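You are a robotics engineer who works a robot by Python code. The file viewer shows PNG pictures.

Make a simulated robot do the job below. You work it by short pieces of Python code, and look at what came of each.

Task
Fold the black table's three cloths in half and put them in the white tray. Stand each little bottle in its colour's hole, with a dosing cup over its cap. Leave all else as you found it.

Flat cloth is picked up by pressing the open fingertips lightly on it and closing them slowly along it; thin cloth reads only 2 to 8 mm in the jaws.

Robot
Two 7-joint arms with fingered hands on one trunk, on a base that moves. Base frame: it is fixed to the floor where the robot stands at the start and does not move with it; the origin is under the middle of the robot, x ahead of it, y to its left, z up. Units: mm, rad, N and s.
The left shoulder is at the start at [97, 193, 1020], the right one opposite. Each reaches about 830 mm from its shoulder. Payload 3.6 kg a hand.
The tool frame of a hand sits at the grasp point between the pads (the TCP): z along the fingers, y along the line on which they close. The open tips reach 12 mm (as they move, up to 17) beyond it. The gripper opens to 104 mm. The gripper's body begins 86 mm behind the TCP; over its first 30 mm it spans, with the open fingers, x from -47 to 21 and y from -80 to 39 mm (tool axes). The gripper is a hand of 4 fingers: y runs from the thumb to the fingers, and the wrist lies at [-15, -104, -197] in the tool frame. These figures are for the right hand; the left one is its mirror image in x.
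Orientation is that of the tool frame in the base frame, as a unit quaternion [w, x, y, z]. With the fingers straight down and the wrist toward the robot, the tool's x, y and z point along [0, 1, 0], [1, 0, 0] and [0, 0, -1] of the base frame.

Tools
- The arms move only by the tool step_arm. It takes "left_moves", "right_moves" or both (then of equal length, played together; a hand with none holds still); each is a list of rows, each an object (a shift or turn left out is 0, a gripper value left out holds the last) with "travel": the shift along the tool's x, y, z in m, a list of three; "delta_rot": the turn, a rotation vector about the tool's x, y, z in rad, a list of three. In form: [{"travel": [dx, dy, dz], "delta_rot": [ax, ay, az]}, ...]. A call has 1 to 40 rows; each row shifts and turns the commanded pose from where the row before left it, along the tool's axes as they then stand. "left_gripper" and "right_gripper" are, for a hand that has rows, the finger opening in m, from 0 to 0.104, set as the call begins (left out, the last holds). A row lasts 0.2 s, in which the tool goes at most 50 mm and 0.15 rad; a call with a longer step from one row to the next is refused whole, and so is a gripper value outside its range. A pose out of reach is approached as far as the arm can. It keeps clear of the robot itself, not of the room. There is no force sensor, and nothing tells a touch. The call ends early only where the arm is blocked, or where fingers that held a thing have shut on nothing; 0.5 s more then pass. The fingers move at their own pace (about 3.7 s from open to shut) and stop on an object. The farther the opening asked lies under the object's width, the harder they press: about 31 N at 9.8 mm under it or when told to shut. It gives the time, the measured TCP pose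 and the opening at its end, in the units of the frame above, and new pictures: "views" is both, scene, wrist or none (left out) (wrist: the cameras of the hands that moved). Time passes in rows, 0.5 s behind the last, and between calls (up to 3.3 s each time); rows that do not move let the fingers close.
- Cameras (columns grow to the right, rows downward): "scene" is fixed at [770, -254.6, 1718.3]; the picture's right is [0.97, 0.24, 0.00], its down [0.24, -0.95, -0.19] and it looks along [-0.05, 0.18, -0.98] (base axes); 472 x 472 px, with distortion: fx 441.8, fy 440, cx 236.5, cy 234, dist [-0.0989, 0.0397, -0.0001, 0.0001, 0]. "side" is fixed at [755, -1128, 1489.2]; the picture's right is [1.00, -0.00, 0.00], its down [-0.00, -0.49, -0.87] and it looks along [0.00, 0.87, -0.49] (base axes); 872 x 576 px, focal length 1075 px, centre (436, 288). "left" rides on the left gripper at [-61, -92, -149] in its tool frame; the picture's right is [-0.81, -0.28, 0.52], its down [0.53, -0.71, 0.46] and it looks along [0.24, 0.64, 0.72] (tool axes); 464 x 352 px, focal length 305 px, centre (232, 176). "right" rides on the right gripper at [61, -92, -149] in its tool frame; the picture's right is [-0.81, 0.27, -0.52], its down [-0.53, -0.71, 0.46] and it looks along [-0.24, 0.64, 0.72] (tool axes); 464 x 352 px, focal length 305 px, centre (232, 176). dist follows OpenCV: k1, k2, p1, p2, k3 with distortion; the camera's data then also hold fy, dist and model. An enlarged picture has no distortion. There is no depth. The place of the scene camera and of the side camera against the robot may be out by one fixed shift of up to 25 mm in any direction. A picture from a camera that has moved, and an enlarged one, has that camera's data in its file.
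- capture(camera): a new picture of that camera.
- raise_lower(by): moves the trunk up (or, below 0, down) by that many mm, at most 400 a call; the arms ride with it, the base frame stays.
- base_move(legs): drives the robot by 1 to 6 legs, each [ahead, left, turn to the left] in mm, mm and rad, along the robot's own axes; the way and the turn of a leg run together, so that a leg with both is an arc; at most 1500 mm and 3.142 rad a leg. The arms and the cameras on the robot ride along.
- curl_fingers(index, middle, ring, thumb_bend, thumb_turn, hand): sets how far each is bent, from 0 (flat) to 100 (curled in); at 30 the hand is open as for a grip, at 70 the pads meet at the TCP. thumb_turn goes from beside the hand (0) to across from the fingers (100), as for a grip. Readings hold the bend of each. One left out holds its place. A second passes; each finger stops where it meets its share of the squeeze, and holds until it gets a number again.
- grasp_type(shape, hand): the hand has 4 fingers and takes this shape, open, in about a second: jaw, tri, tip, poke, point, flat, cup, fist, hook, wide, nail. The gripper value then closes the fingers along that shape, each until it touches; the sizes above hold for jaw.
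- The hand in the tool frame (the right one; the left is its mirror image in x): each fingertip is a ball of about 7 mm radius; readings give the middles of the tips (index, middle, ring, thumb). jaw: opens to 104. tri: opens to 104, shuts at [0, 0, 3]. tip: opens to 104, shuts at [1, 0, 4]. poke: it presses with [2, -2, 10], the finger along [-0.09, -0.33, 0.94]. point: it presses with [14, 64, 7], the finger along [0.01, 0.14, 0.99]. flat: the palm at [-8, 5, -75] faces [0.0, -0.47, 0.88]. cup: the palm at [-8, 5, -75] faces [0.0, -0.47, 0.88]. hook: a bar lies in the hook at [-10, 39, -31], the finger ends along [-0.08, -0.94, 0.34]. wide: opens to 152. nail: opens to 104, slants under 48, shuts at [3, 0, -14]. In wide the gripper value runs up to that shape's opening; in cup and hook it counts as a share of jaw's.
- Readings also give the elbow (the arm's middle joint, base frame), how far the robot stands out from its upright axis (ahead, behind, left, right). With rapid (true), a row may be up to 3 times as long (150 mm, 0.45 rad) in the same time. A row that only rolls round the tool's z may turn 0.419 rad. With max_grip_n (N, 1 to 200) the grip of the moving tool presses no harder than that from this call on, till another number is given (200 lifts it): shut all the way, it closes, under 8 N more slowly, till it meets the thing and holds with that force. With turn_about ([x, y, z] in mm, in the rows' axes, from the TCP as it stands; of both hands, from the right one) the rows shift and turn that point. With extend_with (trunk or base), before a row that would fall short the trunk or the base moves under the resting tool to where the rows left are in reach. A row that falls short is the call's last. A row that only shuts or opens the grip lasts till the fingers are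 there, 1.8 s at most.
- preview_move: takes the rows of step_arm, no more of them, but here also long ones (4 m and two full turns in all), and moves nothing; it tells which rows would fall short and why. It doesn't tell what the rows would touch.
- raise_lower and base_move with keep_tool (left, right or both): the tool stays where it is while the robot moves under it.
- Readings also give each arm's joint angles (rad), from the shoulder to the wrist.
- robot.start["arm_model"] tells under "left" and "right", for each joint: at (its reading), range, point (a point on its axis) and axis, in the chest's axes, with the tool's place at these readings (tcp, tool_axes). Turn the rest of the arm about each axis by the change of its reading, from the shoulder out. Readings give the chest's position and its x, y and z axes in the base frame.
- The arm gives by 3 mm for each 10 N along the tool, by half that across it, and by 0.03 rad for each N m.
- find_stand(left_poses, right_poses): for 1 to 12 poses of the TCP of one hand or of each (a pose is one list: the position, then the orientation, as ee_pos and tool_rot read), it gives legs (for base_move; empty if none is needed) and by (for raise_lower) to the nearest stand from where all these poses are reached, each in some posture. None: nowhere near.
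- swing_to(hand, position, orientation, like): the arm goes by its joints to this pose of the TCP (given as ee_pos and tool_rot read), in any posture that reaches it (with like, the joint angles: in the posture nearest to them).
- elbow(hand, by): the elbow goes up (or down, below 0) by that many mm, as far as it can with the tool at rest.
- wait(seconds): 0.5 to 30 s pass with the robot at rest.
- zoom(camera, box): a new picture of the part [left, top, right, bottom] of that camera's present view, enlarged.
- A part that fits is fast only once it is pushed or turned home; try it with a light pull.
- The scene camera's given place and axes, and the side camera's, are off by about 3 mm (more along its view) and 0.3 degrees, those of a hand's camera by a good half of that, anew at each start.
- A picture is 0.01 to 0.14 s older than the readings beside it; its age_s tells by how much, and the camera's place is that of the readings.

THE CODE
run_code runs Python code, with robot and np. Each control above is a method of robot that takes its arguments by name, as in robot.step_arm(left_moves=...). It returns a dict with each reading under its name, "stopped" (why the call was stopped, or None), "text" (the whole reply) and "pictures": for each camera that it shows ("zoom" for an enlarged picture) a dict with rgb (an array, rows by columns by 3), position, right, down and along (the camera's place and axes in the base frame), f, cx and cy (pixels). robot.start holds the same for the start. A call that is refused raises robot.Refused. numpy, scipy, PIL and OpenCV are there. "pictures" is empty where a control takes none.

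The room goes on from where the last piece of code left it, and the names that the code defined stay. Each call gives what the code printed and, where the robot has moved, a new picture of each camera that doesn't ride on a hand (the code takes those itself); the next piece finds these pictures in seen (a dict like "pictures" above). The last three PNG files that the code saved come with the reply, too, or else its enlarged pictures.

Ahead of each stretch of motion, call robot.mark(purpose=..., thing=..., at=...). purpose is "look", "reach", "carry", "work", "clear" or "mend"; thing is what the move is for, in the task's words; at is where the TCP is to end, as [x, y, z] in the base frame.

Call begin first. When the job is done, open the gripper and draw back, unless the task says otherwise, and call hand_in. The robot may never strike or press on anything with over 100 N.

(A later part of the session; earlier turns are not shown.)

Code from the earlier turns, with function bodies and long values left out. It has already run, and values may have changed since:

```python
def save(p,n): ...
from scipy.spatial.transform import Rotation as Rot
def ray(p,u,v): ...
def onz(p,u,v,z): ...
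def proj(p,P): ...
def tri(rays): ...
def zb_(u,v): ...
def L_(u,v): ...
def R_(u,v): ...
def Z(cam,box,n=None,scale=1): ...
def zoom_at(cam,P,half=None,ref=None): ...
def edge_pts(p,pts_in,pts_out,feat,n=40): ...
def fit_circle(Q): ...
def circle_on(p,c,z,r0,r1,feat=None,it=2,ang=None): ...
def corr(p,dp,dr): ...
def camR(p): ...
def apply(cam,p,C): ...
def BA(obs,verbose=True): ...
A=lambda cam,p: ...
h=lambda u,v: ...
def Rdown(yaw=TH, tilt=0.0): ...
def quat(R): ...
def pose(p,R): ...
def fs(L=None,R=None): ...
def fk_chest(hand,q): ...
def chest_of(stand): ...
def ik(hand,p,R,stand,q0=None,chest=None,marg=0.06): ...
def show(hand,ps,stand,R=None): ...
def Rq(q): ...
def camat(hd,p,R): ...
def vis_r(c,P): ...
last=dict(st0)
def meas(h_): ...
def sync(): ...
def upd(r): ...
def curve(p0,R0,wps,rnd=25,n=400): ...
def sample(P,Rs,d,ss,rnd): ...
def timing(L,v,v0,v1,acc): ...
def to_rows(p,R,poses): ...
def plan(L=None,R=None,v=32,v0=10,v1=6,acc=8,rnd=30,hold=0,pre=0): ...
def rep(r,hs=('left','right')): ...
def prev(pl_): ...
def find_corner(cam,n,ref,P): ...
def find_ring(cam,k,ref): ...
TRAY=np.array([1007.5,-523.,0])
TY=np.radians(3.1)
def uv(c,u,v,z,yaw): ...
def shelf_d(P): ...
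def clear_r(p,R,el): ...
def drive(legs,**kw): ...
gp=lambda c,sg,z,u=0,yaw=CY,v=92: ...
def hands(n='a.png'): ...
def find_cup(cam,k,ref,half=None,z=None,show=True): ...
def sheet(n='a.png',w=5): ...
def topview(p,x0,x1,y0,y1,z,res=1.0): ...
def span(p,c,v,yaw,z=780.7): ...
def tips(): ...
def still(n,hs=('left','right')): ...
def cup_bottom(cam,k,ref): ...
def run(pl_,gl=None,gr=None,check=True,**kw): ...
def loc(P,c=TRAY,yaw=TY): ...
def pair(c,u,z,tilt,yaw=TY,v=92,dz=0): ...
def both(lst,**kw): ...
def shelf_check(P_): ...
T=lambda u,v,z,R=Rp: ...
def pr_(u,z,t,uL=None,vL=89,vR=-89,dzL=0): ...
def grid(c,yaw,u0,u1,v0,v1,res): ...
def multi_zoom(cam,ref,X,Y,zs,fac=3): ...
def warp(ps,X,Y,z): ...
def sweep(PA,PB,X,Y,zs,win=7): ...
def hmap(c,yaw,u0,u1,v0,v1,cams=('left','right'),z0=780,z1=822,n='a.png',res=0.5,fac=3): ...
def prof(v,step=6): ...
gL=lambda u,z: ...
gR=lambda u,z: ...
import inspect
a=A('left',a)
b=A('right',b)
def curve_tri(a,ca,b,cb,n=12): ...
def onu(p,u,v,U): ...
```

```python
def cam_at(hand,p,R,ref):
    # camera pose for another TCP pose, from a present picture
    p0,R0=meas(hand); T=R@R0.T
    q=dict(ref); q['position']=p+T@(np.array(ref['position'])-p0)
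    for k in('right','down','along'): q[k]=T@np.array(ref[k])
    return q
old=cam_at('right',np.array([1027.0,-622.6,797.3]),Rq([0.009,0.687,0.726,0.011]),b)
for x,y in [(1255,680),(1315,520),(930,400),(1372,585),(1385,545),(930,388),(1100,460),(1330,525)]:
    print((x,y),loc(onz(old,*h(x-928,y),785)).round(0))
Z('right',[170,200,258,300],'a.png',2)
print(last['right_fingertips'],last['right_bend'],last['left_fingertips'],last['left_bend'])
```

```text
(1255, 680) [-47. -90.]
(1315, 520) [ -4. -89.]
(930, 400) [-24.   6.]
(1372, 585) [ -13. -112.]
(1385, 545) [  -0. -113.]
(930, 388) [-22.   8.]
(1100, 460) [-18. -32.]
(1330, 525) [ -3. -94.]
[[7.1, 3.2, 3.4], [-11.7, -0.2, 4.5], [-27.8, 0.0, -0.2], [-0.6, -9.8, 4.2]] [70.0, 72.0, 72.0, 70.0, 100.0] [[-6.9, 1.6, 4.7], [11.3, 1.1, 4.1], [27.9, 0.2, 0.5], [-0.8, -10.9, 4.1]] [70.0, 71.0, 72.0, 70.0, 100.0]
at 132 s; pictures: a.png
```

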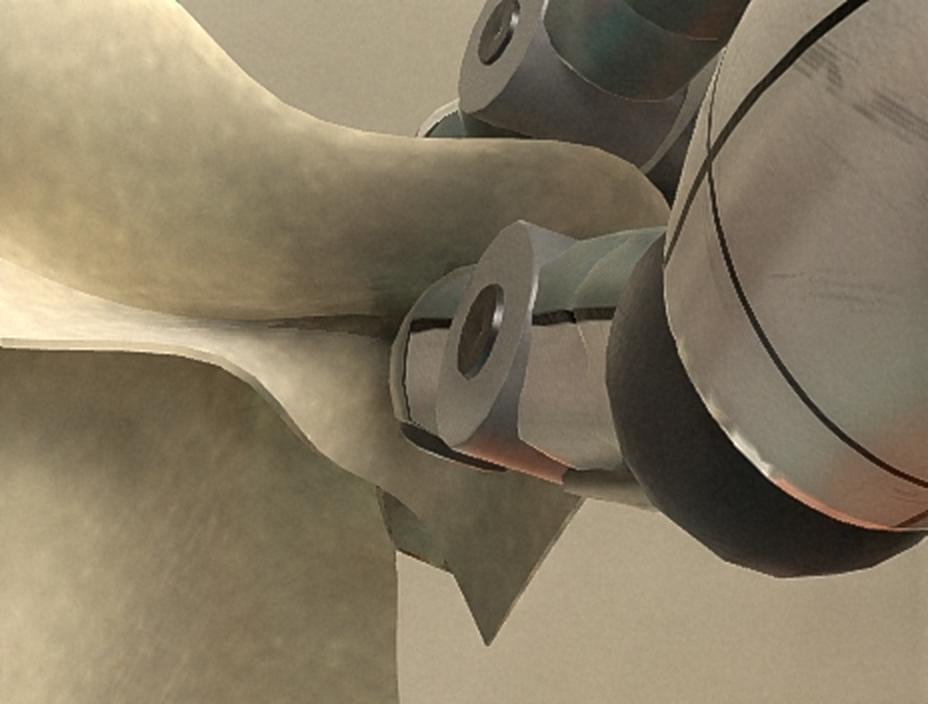

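```python
robot.mark(purpose='mend',thing='cream cloth',at=[float(x) for x in meas('right')[0]])
r=upd(robot.curl_fingers(index=64,hand='right'))
print(r['stopped'],r['clock'],r['right_fingertips'],r['right_bend'])
hands()
```

```text
None 132.8 [[5.7, 14.7, 6.4], [-10.6, -0.1, 6.1], [-27.8, 0.0, -0.2], [3.0, -0.5, 0.8]] [61.0, 71.0, 72.0, 74.0, 100.0]
at 133 s; pictures: scene, side, a.png
```

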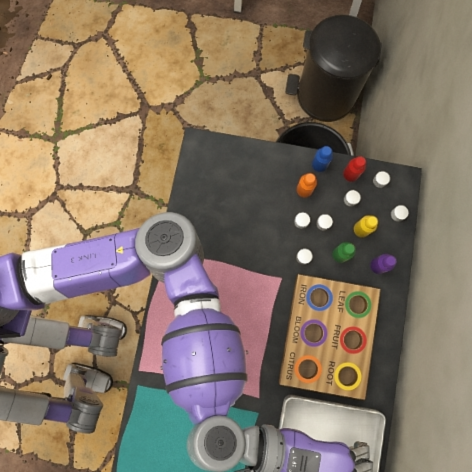

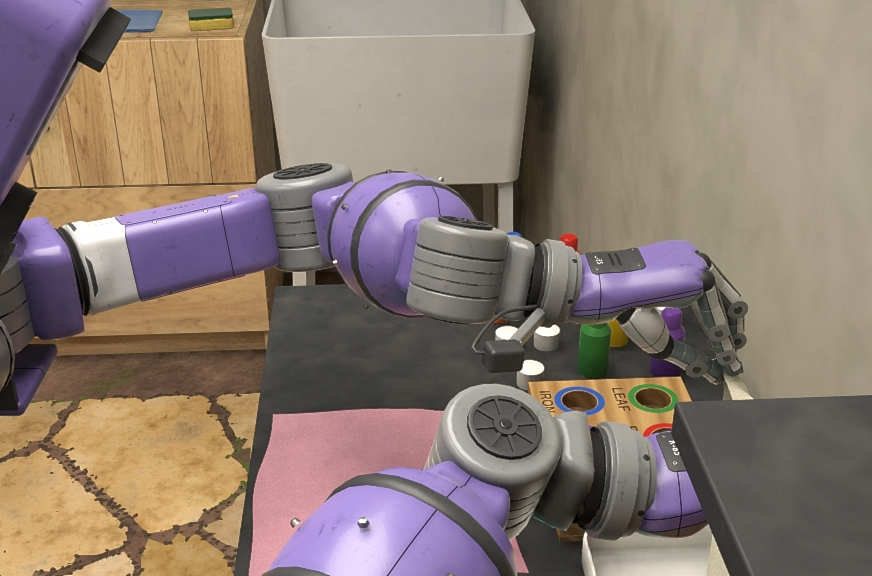

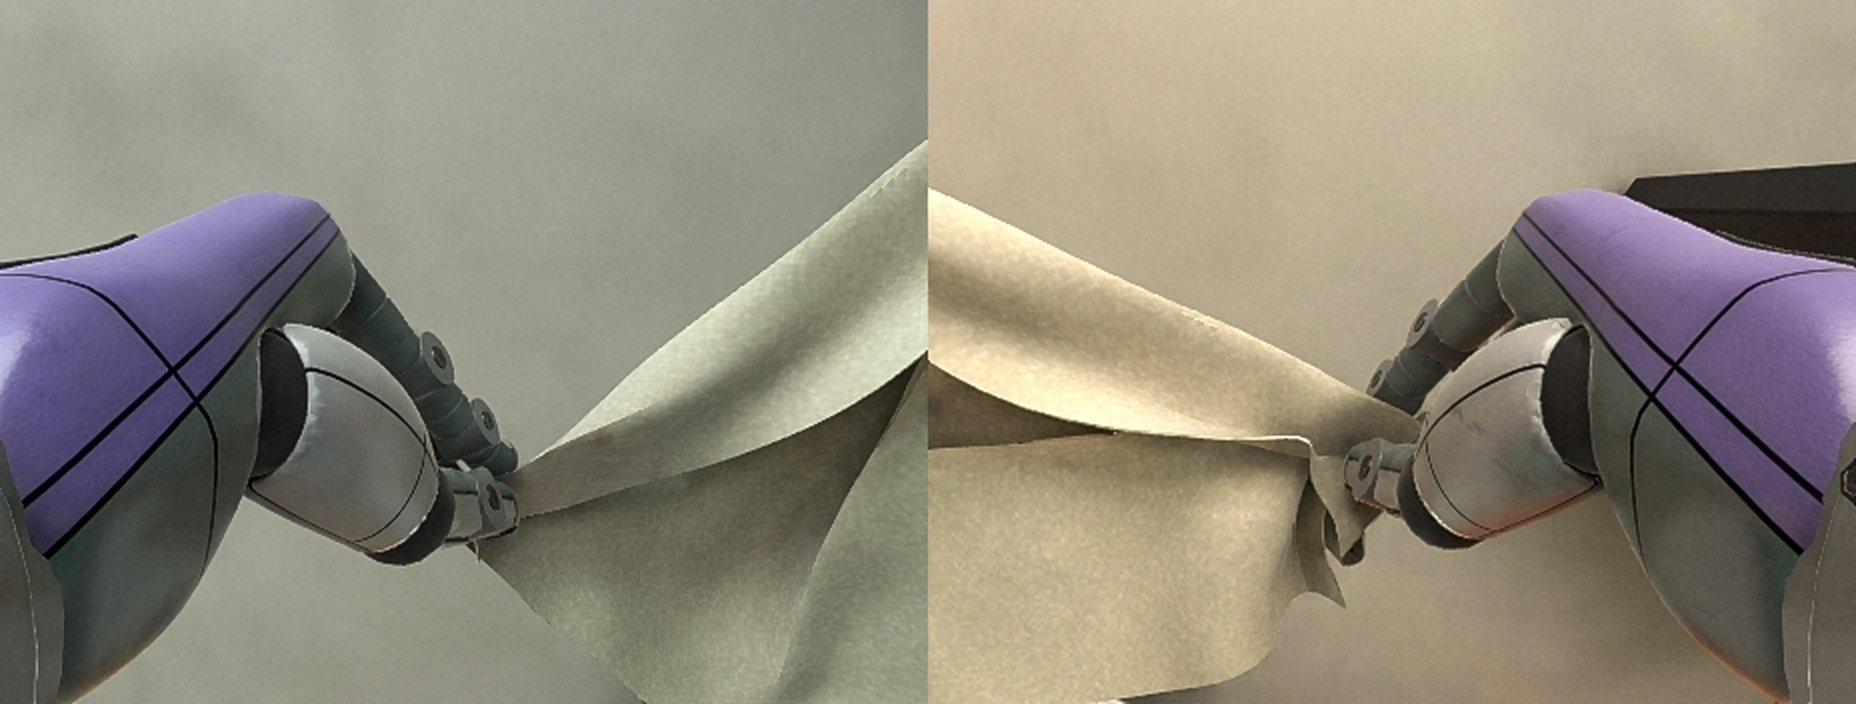

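```python
r=upd(robot.curl_fingers(index=54,thumb_bend=74,hand='right'))
print(r['stopped'],r['clock'],r['right_fingertips'],r['right_bend'])
hands()
```

```text
None 135.3 [[6.8, 26.6, 5.6], [-10.6, 0.0, 4.7], [-27.8, 0.0, -0.2], [3.5, 0.9, 0.2]] [53.0, 72.0, 72.0, 74.0, 100.0]
at 135 s; pictures: scene, side, a.png
```

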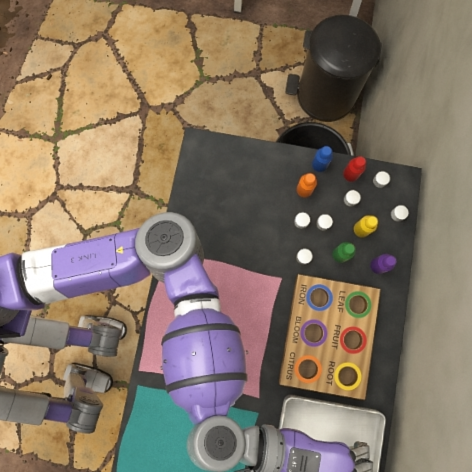

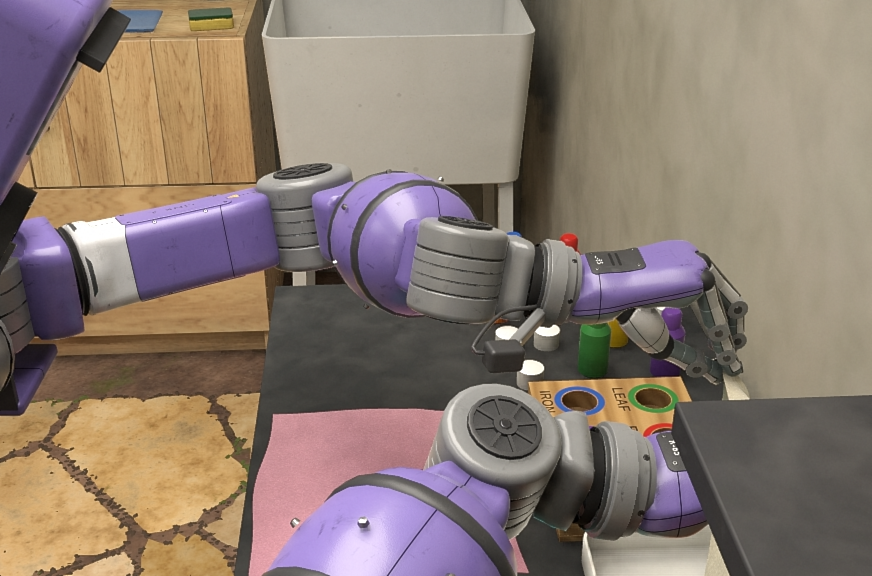

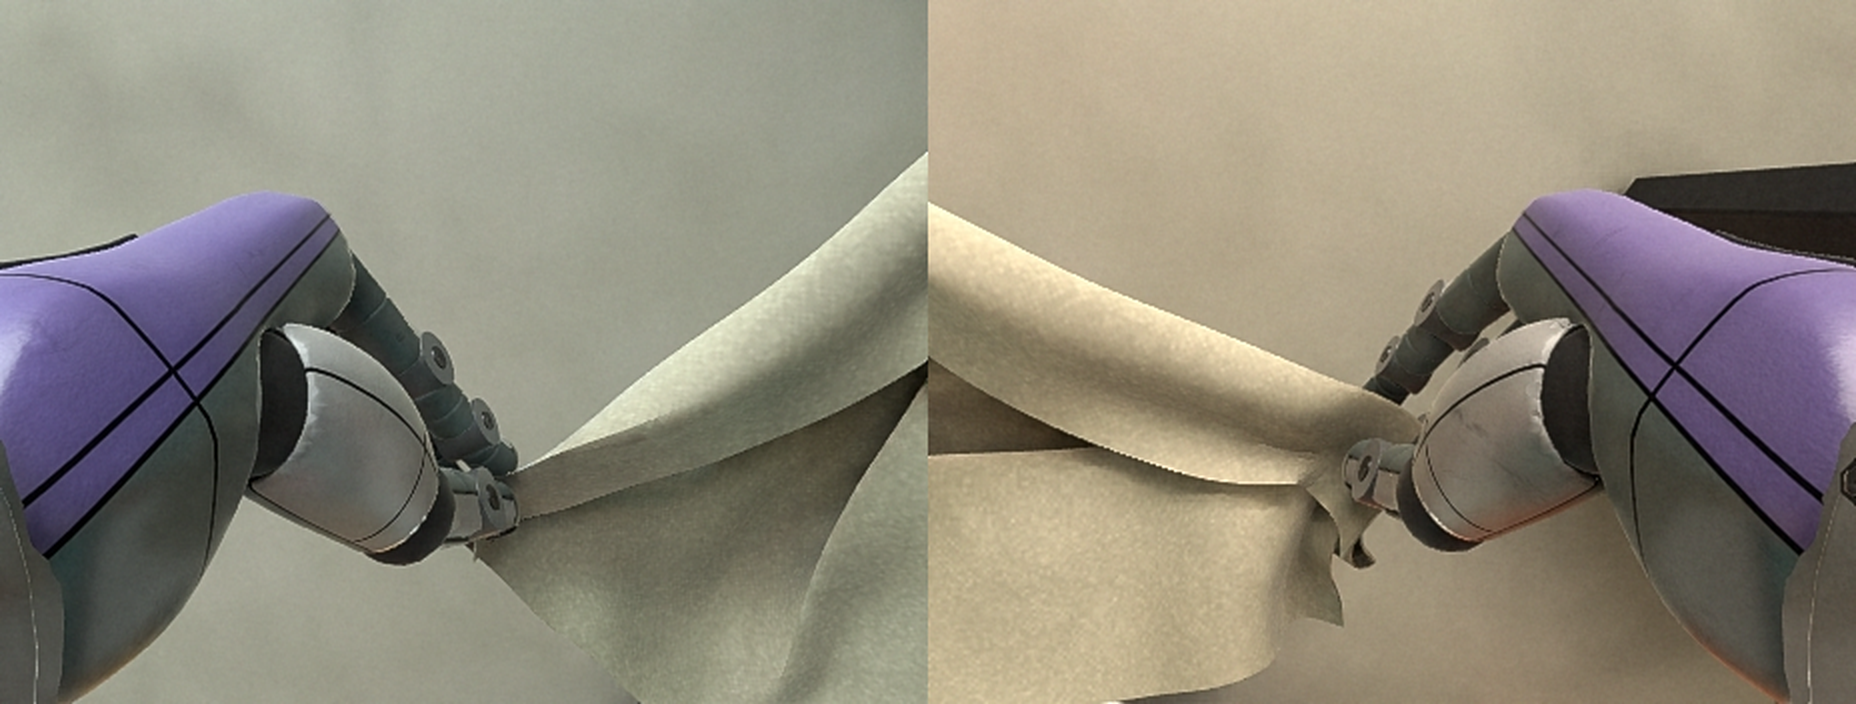

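```python
Z('right',[160,190,260,330],'a.png',2); Z('right',[0,150,270,352],'b.png',2); Z('side',[660,500,760,576],'c.png')
```

```text
at 135 s; pictures: a.png, b.png, c.png
```

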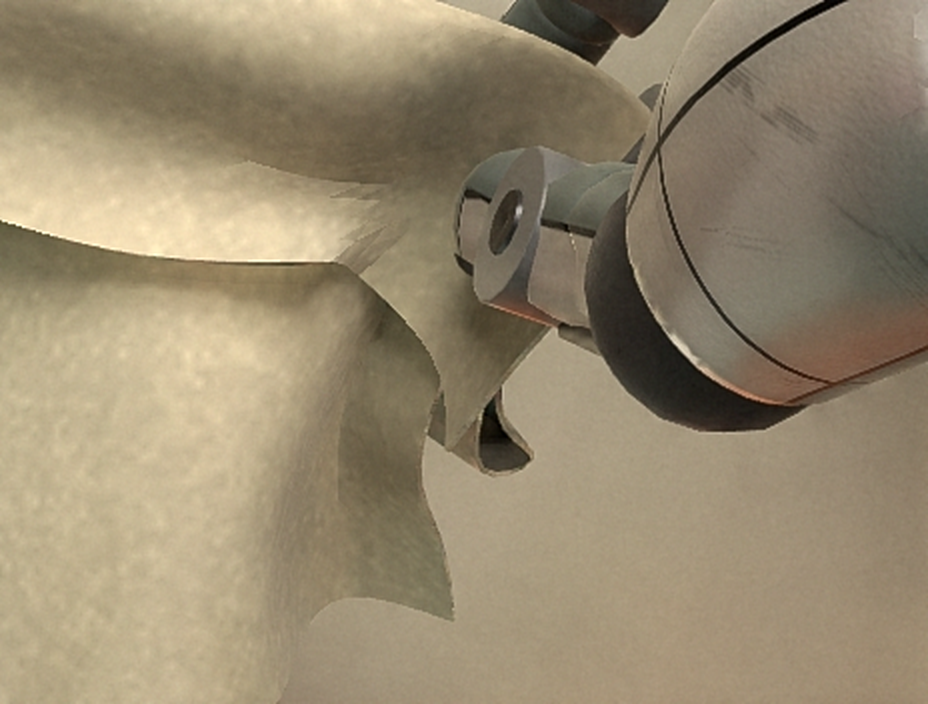

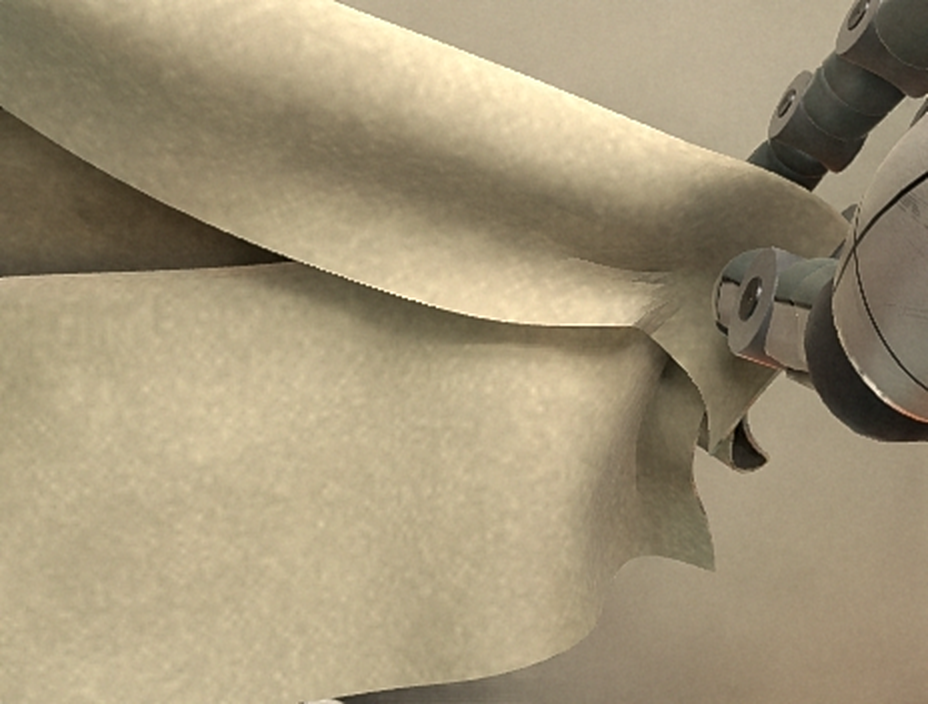

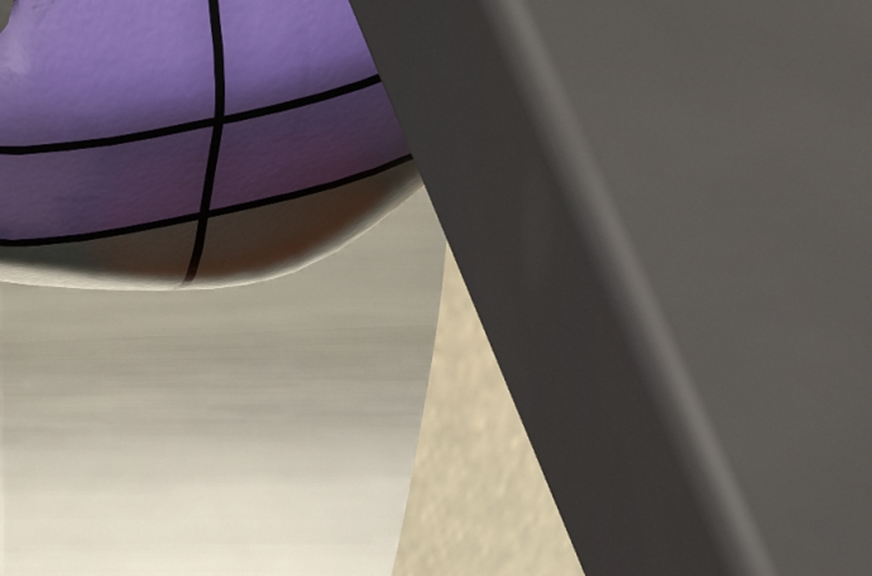

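```python
def Rr(tilt,roll,yaw=TY): return Rot.from_euler('z',yaw).as_matrix()@Rot.from_euler('x',roll).as_matrix()@Rdown(0,tilt)
T=lambda u,v,z: uv(TRAY,u,v,z,TY)
pL,pR=T(-15,80,1095),T(-10,-5,912)
P_=plan(L=[(T(-12,92,1060),Rr(.72,0)),(pL,Rr(.72,0))],R=[(T(-10,-75,960),Rr(.55,.45)),(pR,Rr(.3,.95))],v=28,v0=8,v1=6,acc=6)
print([round(float(np.linalg.norm(l[0]-r_[0]))) for l,r_ in zip(P_['left'],P_['right'])],shelf_check(P_))
prev(P_)
```

```text
[196, 193, 191, 189, 190, 192, 191, 189, 190, 193, 197, 200, 202] 103.21488795142407
every row is in reach
left fingertips at the last pose, as now bent (base frame): [[992.0, -450.0, 1093.0], [991.0, -432.0, 1093.0], [986.0, -415.0, 1096.0], [982.0, -443.0, 1085.0]]
right fingertips at the last pose, as now bent (base frame): [[1025.0, -525.0, 919.0], [998.0, -531.0, 901.0], [999.0, -544.0, 890.0], [998.0, -526.0, 915.0]]
at 135 s; pictures: scene, side
```

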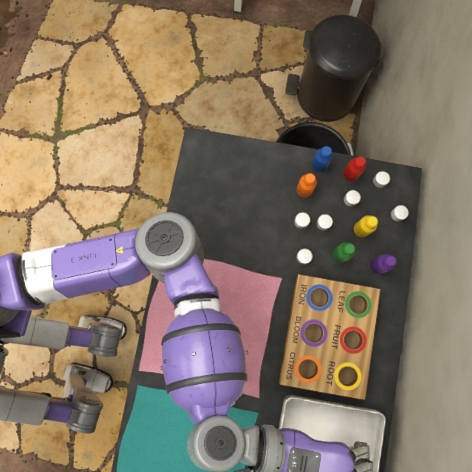

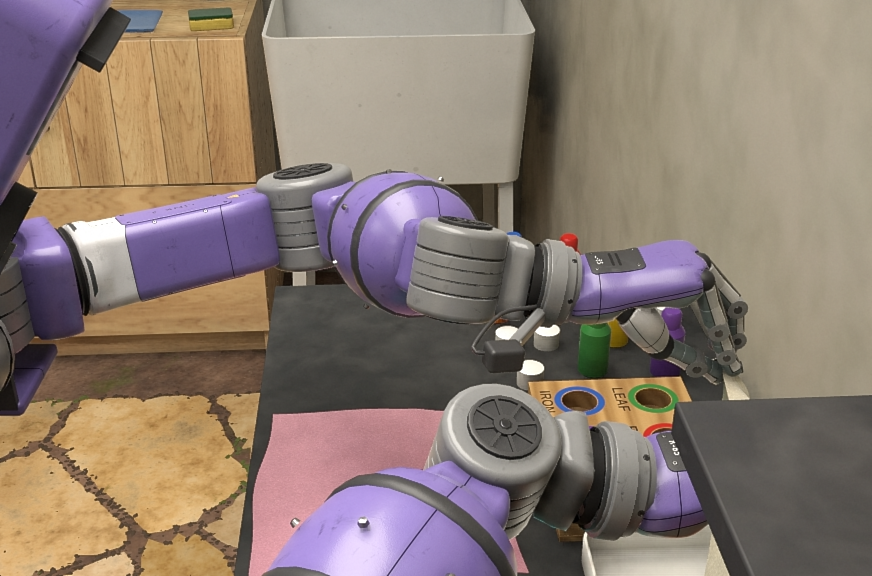

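```python
st=np.array(last['robot x, y, heading'])*1.0; q=np.array(last['right_joint angles'])
for p,R in P_['right']: q,e,el=ik('right',p,R,st,q)
print(q.round(2),e,el)
assert el[2]>880
robot.mark(purpose='mend',thing='cream cloth',at=[float(x) for x in pR])
r=run(P_)
r=run(still(3,('right',)),gr=50)
hands()
```

```text
[ 2.   0.7 -1.4  1.5 -2.3  0.5 -1.5] 0.00023354202269728713 [ 633.7 -868.4  974.2]
t 138.4 stopped None
  left [ 988.  -442.4 1095.5] err [-0.2  1.5  0.5] rot [-3. -0.  1.] open 0.0 el [653.0, -199.0, 1073.0]
  right [ 997.7 -528.5  912.5] err [-0.1  0.   0.5] rot [-4.  4.  1.] open 21.1 el [634.0, -869.0, 978.0]
t 140.1 stopped None
  right [ 997.9 -528.3  912.4] err [0.1 0.2 0.4] rot [-5.  2.  0.] open 50.6 el [634.0, -868.0, 977.0]
at 140 s; pictures: scene, side, a.png
```

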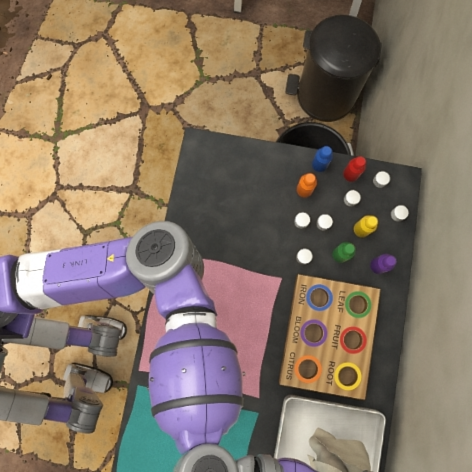

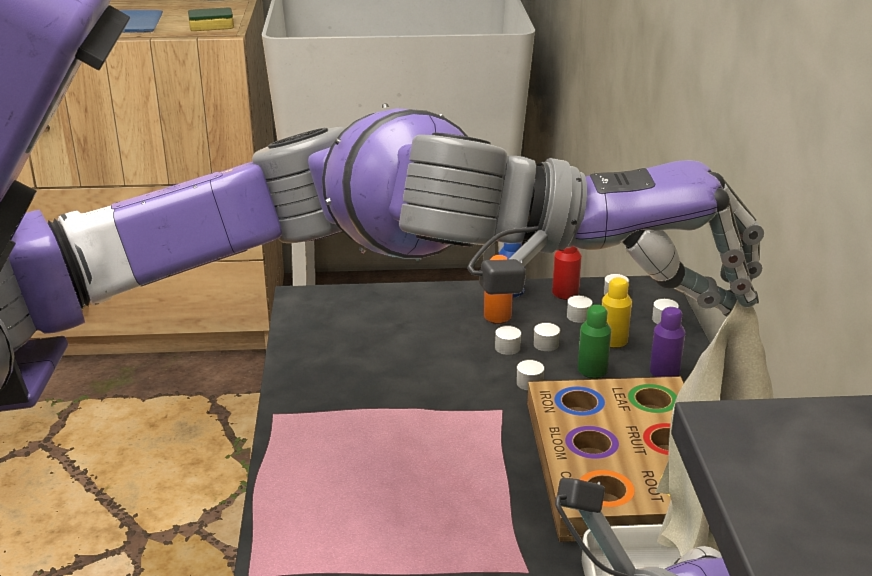

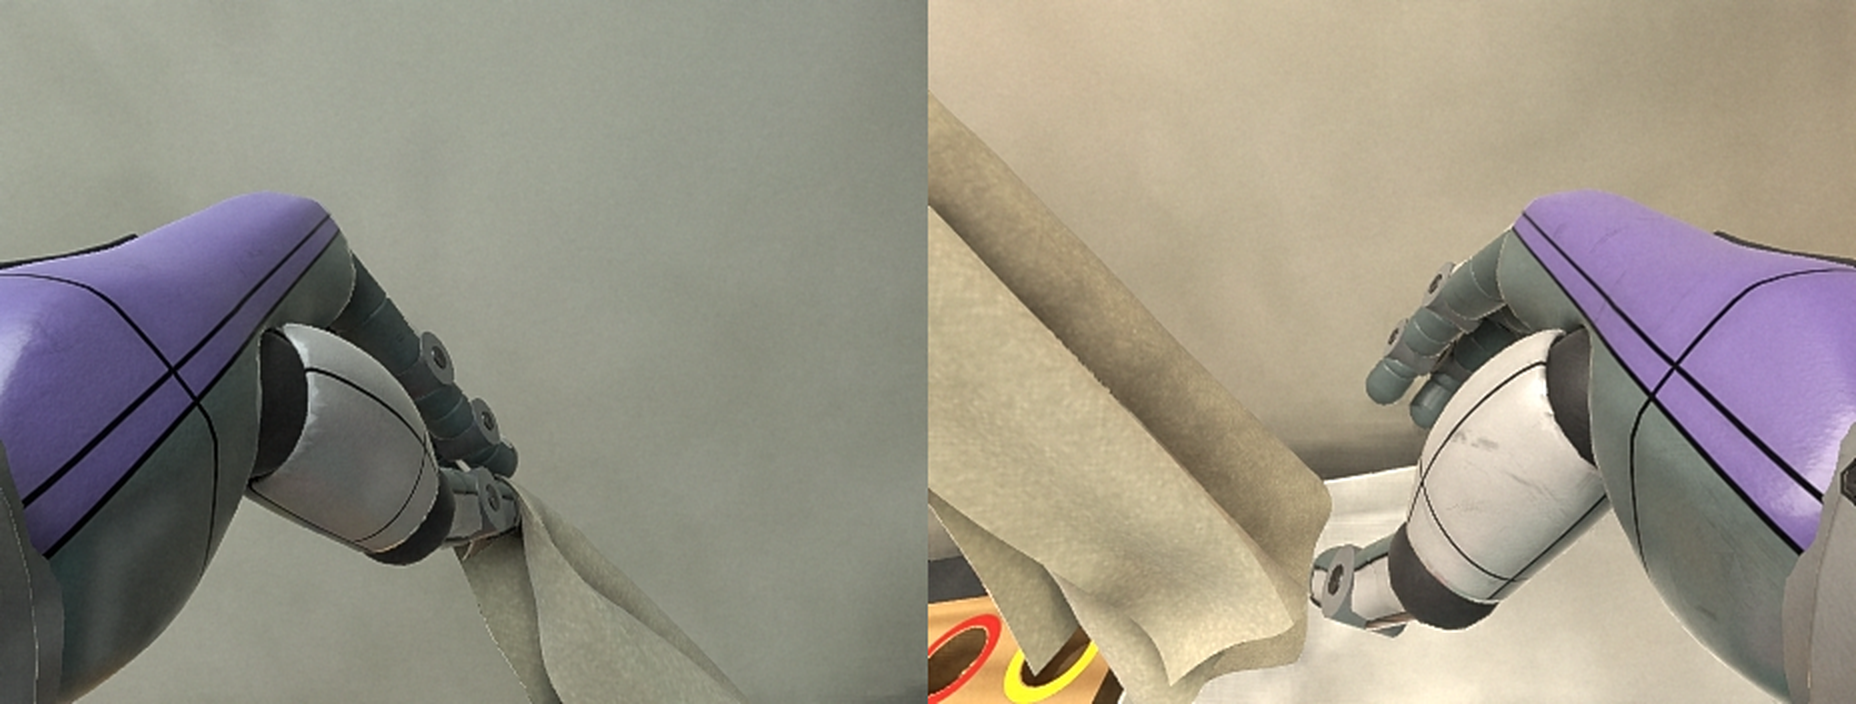

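```python
zr=A('right',Z('right',[0,190,214,352],'a.png',2)); zs=A('side',Z('side',[600,440,806,576],'b.png')); zc=A('scene',Z('scene',[290,392,370,472],'c.png',2))
```

```text
at 144 s; pictures: a.png, b.png, c.png
```

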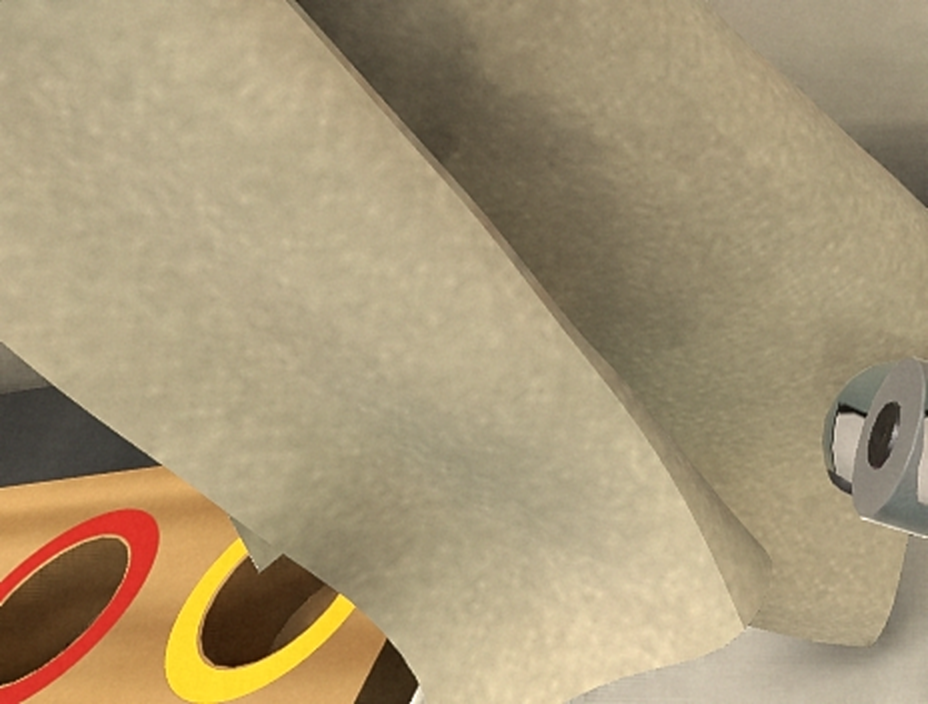

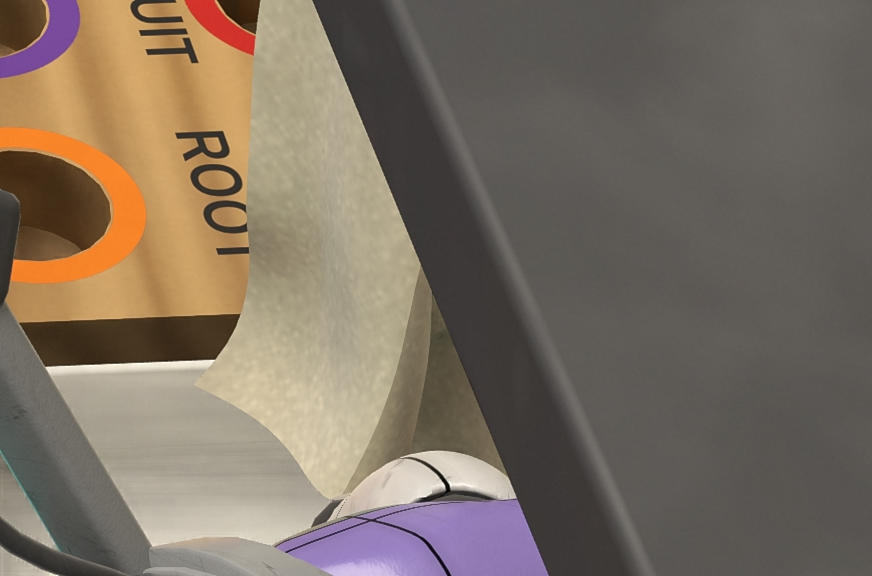

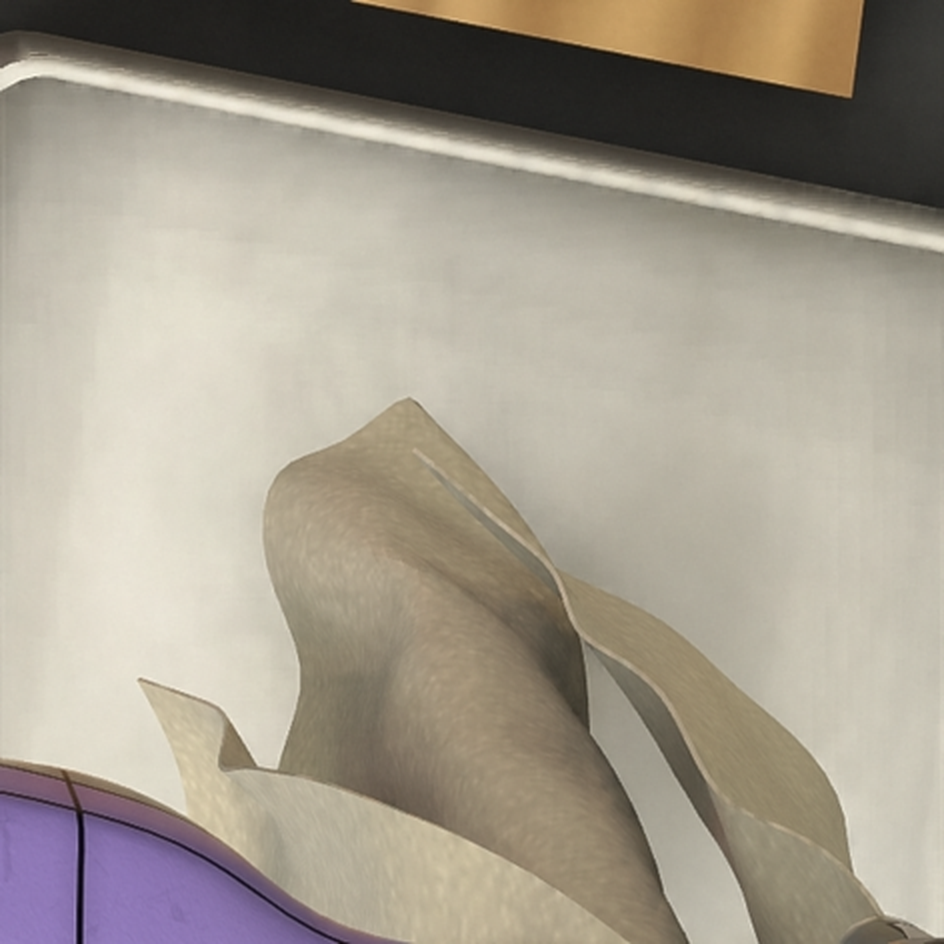

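```python
zs=A('side',Z('side',[600,440,806,576],'b.png')); zc=A('scene',Z('scene',[290,392,370,472],'c.png',2)); a,b=hands(); a=A('left',a); b=A('right',b)
P,e=tri([ray(zs,195,385),ray(zc,*h(140,680))]); print(loc(P),P,e, proj(b,P)*2)
```

```text
[-67.   70.3] [ 936.8 -456.4  880.6] [0.6, 0.6] [214.2 741.7]
at 146 s; pictures: b.png, c.png, a.png
```

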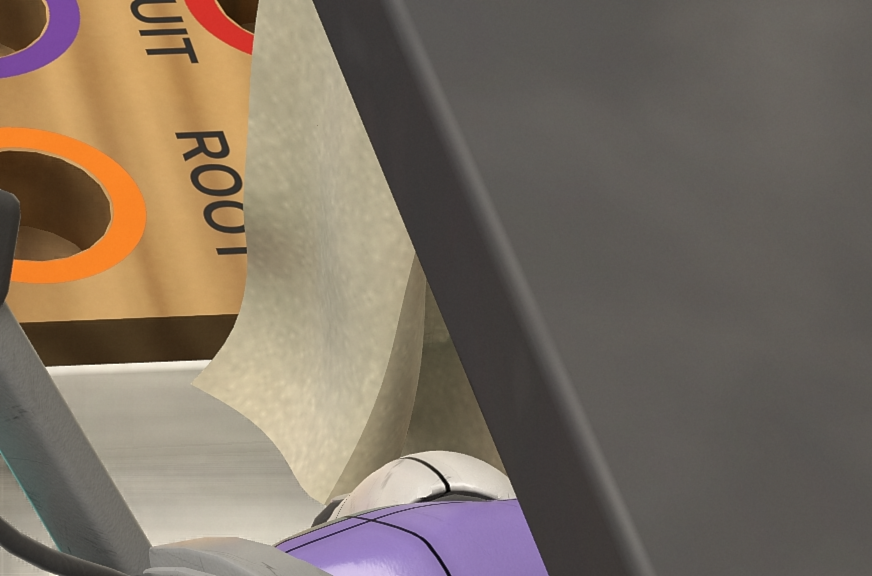

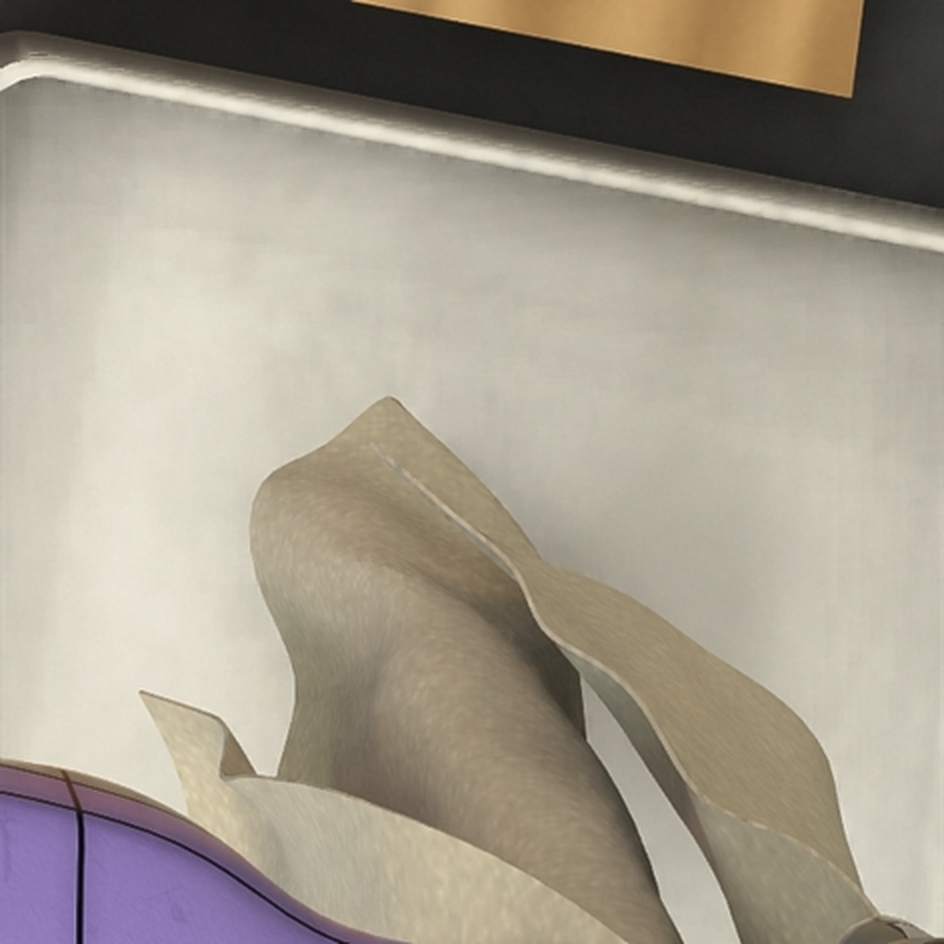

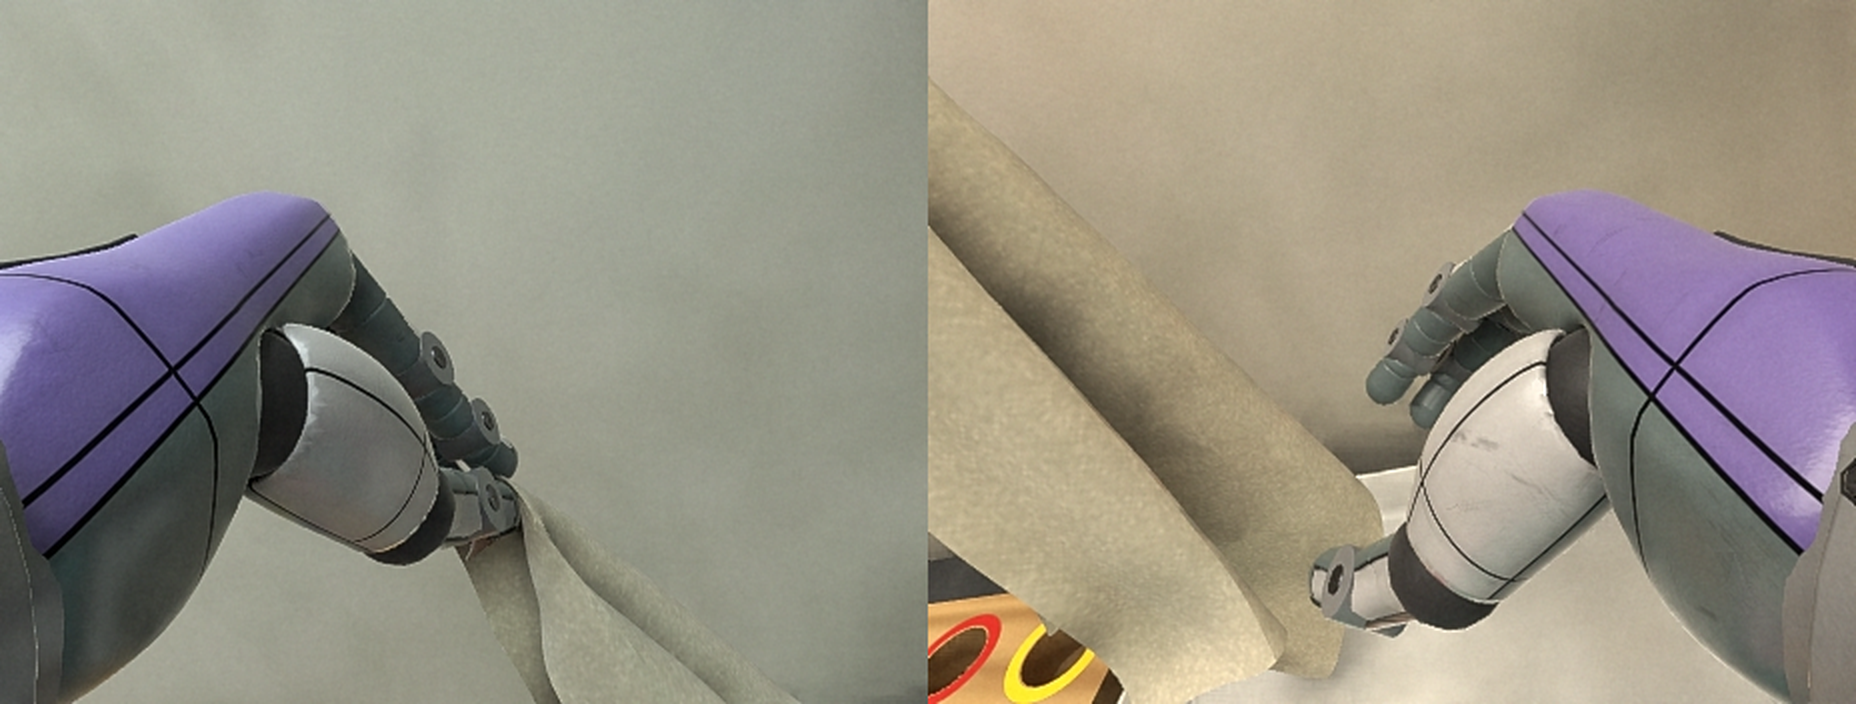

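```python
def curve_tri(a,ca,b,cb,n=8):
    def dens(c,m):
        c=np.array(c,float); s=np.r_[0,np.cumsum(np.linalg.norm(np.diff(c,axis=0),axis=1))]; t=np.linspace(0,s[-1],m)
        return np.c_[np.interp(t,s,c[:,0]),np.interp(t,s,c[:,1])]
    B=[ray(b,*w) for w in dens(cb,120)]; out=[]
    for q in dens(ca,n):
        ra=ray(a,*q); c=[tri([ra,rb]) for rb in B]; P,e=min(c,key=lambda x:x[1][0]); out.append(np.r_[loc(P),P[2],e[0]])
    return np.array(out)
print(curve_tri(zs,[(192,385),(225,345),(243,305),(245,200),(255,20)],zc,[h(*x) for x in [(140,690),(215,715),(225,735),(222,775),(330,790),(480,850),(640,944)]]).round(0))
print(curve_tri(zs,[(192,385),(270,432),(325,502)],b,[h(x-928,y) for x,y in [(1130,740),(1195,703),(1280,663)]]).round(0))
print(curve_tri(zs,[(325,502),(380,380),(413,255)],b,[h(x-928,y) for x,y in [(1280,663),(1225,560),(1120,425),(930,228)]]).round(0))
st=np.array(last['robot x, y, heading'])*1.0
def Rhs(phi,pitch):
    z=np.array([np.cos(phi)*np.cos(pitch),np.sin(phi)*np.cos(pitch),-np.sin(pitch)]); y=np.array([np.sin(phi),-np.cos(phi),0]); return np.c_[np.cross(y,z),y,z]
for y0 in (-450,-520,-580):
  for psi in (0.4,0.7,1.0):
    q,e,el=ik('left',[990,y0+10,1110],Rdown(psi,0.72),st,np.array(last['left_joint angles'])); print('L',y0,psi,q.round(2),round(e,1),el.round(0))
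  for phi in (0.3,0,-0.3):
    q,e,el=ik('right',[950,y0,915],Rhs(phi,0.45),st,np.array(last['right_joint angles'])); print('R',y0,phi,q.round(2),round(e,1),el.round(0))
```

```text
[[-67.  69. 882.   0.]
 [-61.  71. 891.   0.]
 [-59.  72. 902.   0.]
 [-60.  73. 914.   0.]
 [-61.  72. 928.   0.]
 [-61.  75. 939.   0.]
 [-61.  78. 949.   0.]
 [-61.  81. 960.   0.]]
[[-84.  16. 931.   0.]
 [-75.  32. 913.   0.]
 [-63.  54. 889.   0.]
 [-51.  76. 864.   0.]
 [-48.  73. 863.   0.]
 [-50.  58. 872.   0.]
 [-50.  45. 879.   0.]
 [-51.  32. 886.   0.]]
[[-53.  27. 891.   0.]
 [-51.  28. 898.   0.]
 [-49.  29. 905.   0.]
 [-46.  30. 912.   0.]
 [-45.  31. 920.   0.]
 [-44.  32. 928.   0.]
 [-42.  34. 934.   0.]
 [-41.  35. 941.   0.]]
L -450 0.4 [ 2.4  0.3 -1.4  1.4  0.4 -1.7  1.3] 0.0 [ 667. -263. 1097.]
L -450 0.7 [ 2.5  0.1 -1.4  1.1  0.3 -1.8  1.3] 0.0 [ 669. -330. 1108.]
L -450 1.0 [ 2.5 -0.3 -1.5  0.5  0.3 -1.8  1.3] 0.0 [ 645. -435. 1110.]
R -450 0.3 [ 2.2  0.  -1.6  1.5 -2.8  1.8 -0.1] 0.0 [ 683. -687. 1004.]
R -450 0 [ 2.2 -0.2 -1.7  1.1 -2.6  1.9  0. ] 0.0 [ 671. -617. 1024.]
R -450 -0.3 [ 2.3 -0.3 -1.9  0.9 -2.3  1.9  0.2] 26.9 [ 654. -573. 1045.]
L -520 0.4 [ 2.5  0.1 -1.4  1.2  0.4 -1.7  1.3] 0.0 [ 670. -329. 1104.]
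L -520 0.7 [ 2.5 -0.2 -1.4  0.8  0.3 -1.8  1.4] 0.0 [ 655. -409. 1111.]
L -520 1.0 [ 2.5 -0.3 -1.6  0.5  0.4 -1.9  1.4] 32.7 [ 638. -450. 1113.]
R -520 0.3 [ 2.2  0.3 -1.6  1.7 -2.8  1.8 -0.1] 0.0 [ 679. -756. 1008.]
R -520 0 [ 2.3  0.  -1.8  1.4 -2.5  1.9  0.1] 0.0 [ 683. -687. 1044.]
R -520 -0.3 [ 2.4 -0.2 -2.   1.  -2.1  1.9  0.2] 0.0 [ 665. -607. 1066.]
L -580 0.4 [ 2.5 -0.1 -1.4  1.   0.3 -1.6  1.3] 0.0 [ 660. -393. 1109.]
L -580 0.7 [ 2.6 -0.3 -1.6  0.7  0.5 -1.7  1.4] 19.0 [ 635. -450. 1120.]
L -580 1.0 [ 2.5 -0.3 -1.6  0.7  0.4 -1.9  1.5] 68.4 [ 637. -450. 1115.]
R -580 0.3 [ 2.2  0.5 -1.7  1.8 -2.8  1.8 -0.1] 0.0 [ 665. -812. 1013.]
R -580 0 [ 2.3  0.2 -1.8  1.6 -2.6  1.9  0.1] 0.0 [ 680. -747. 1042.]
R -580 -0.3 [ 2.5 -0.  -2.   1.3 -2.1  1.9  0.3] 0.0 [ 676. -667. 1082.]
at 146 s; pictures: none, as the robot has not moved
```

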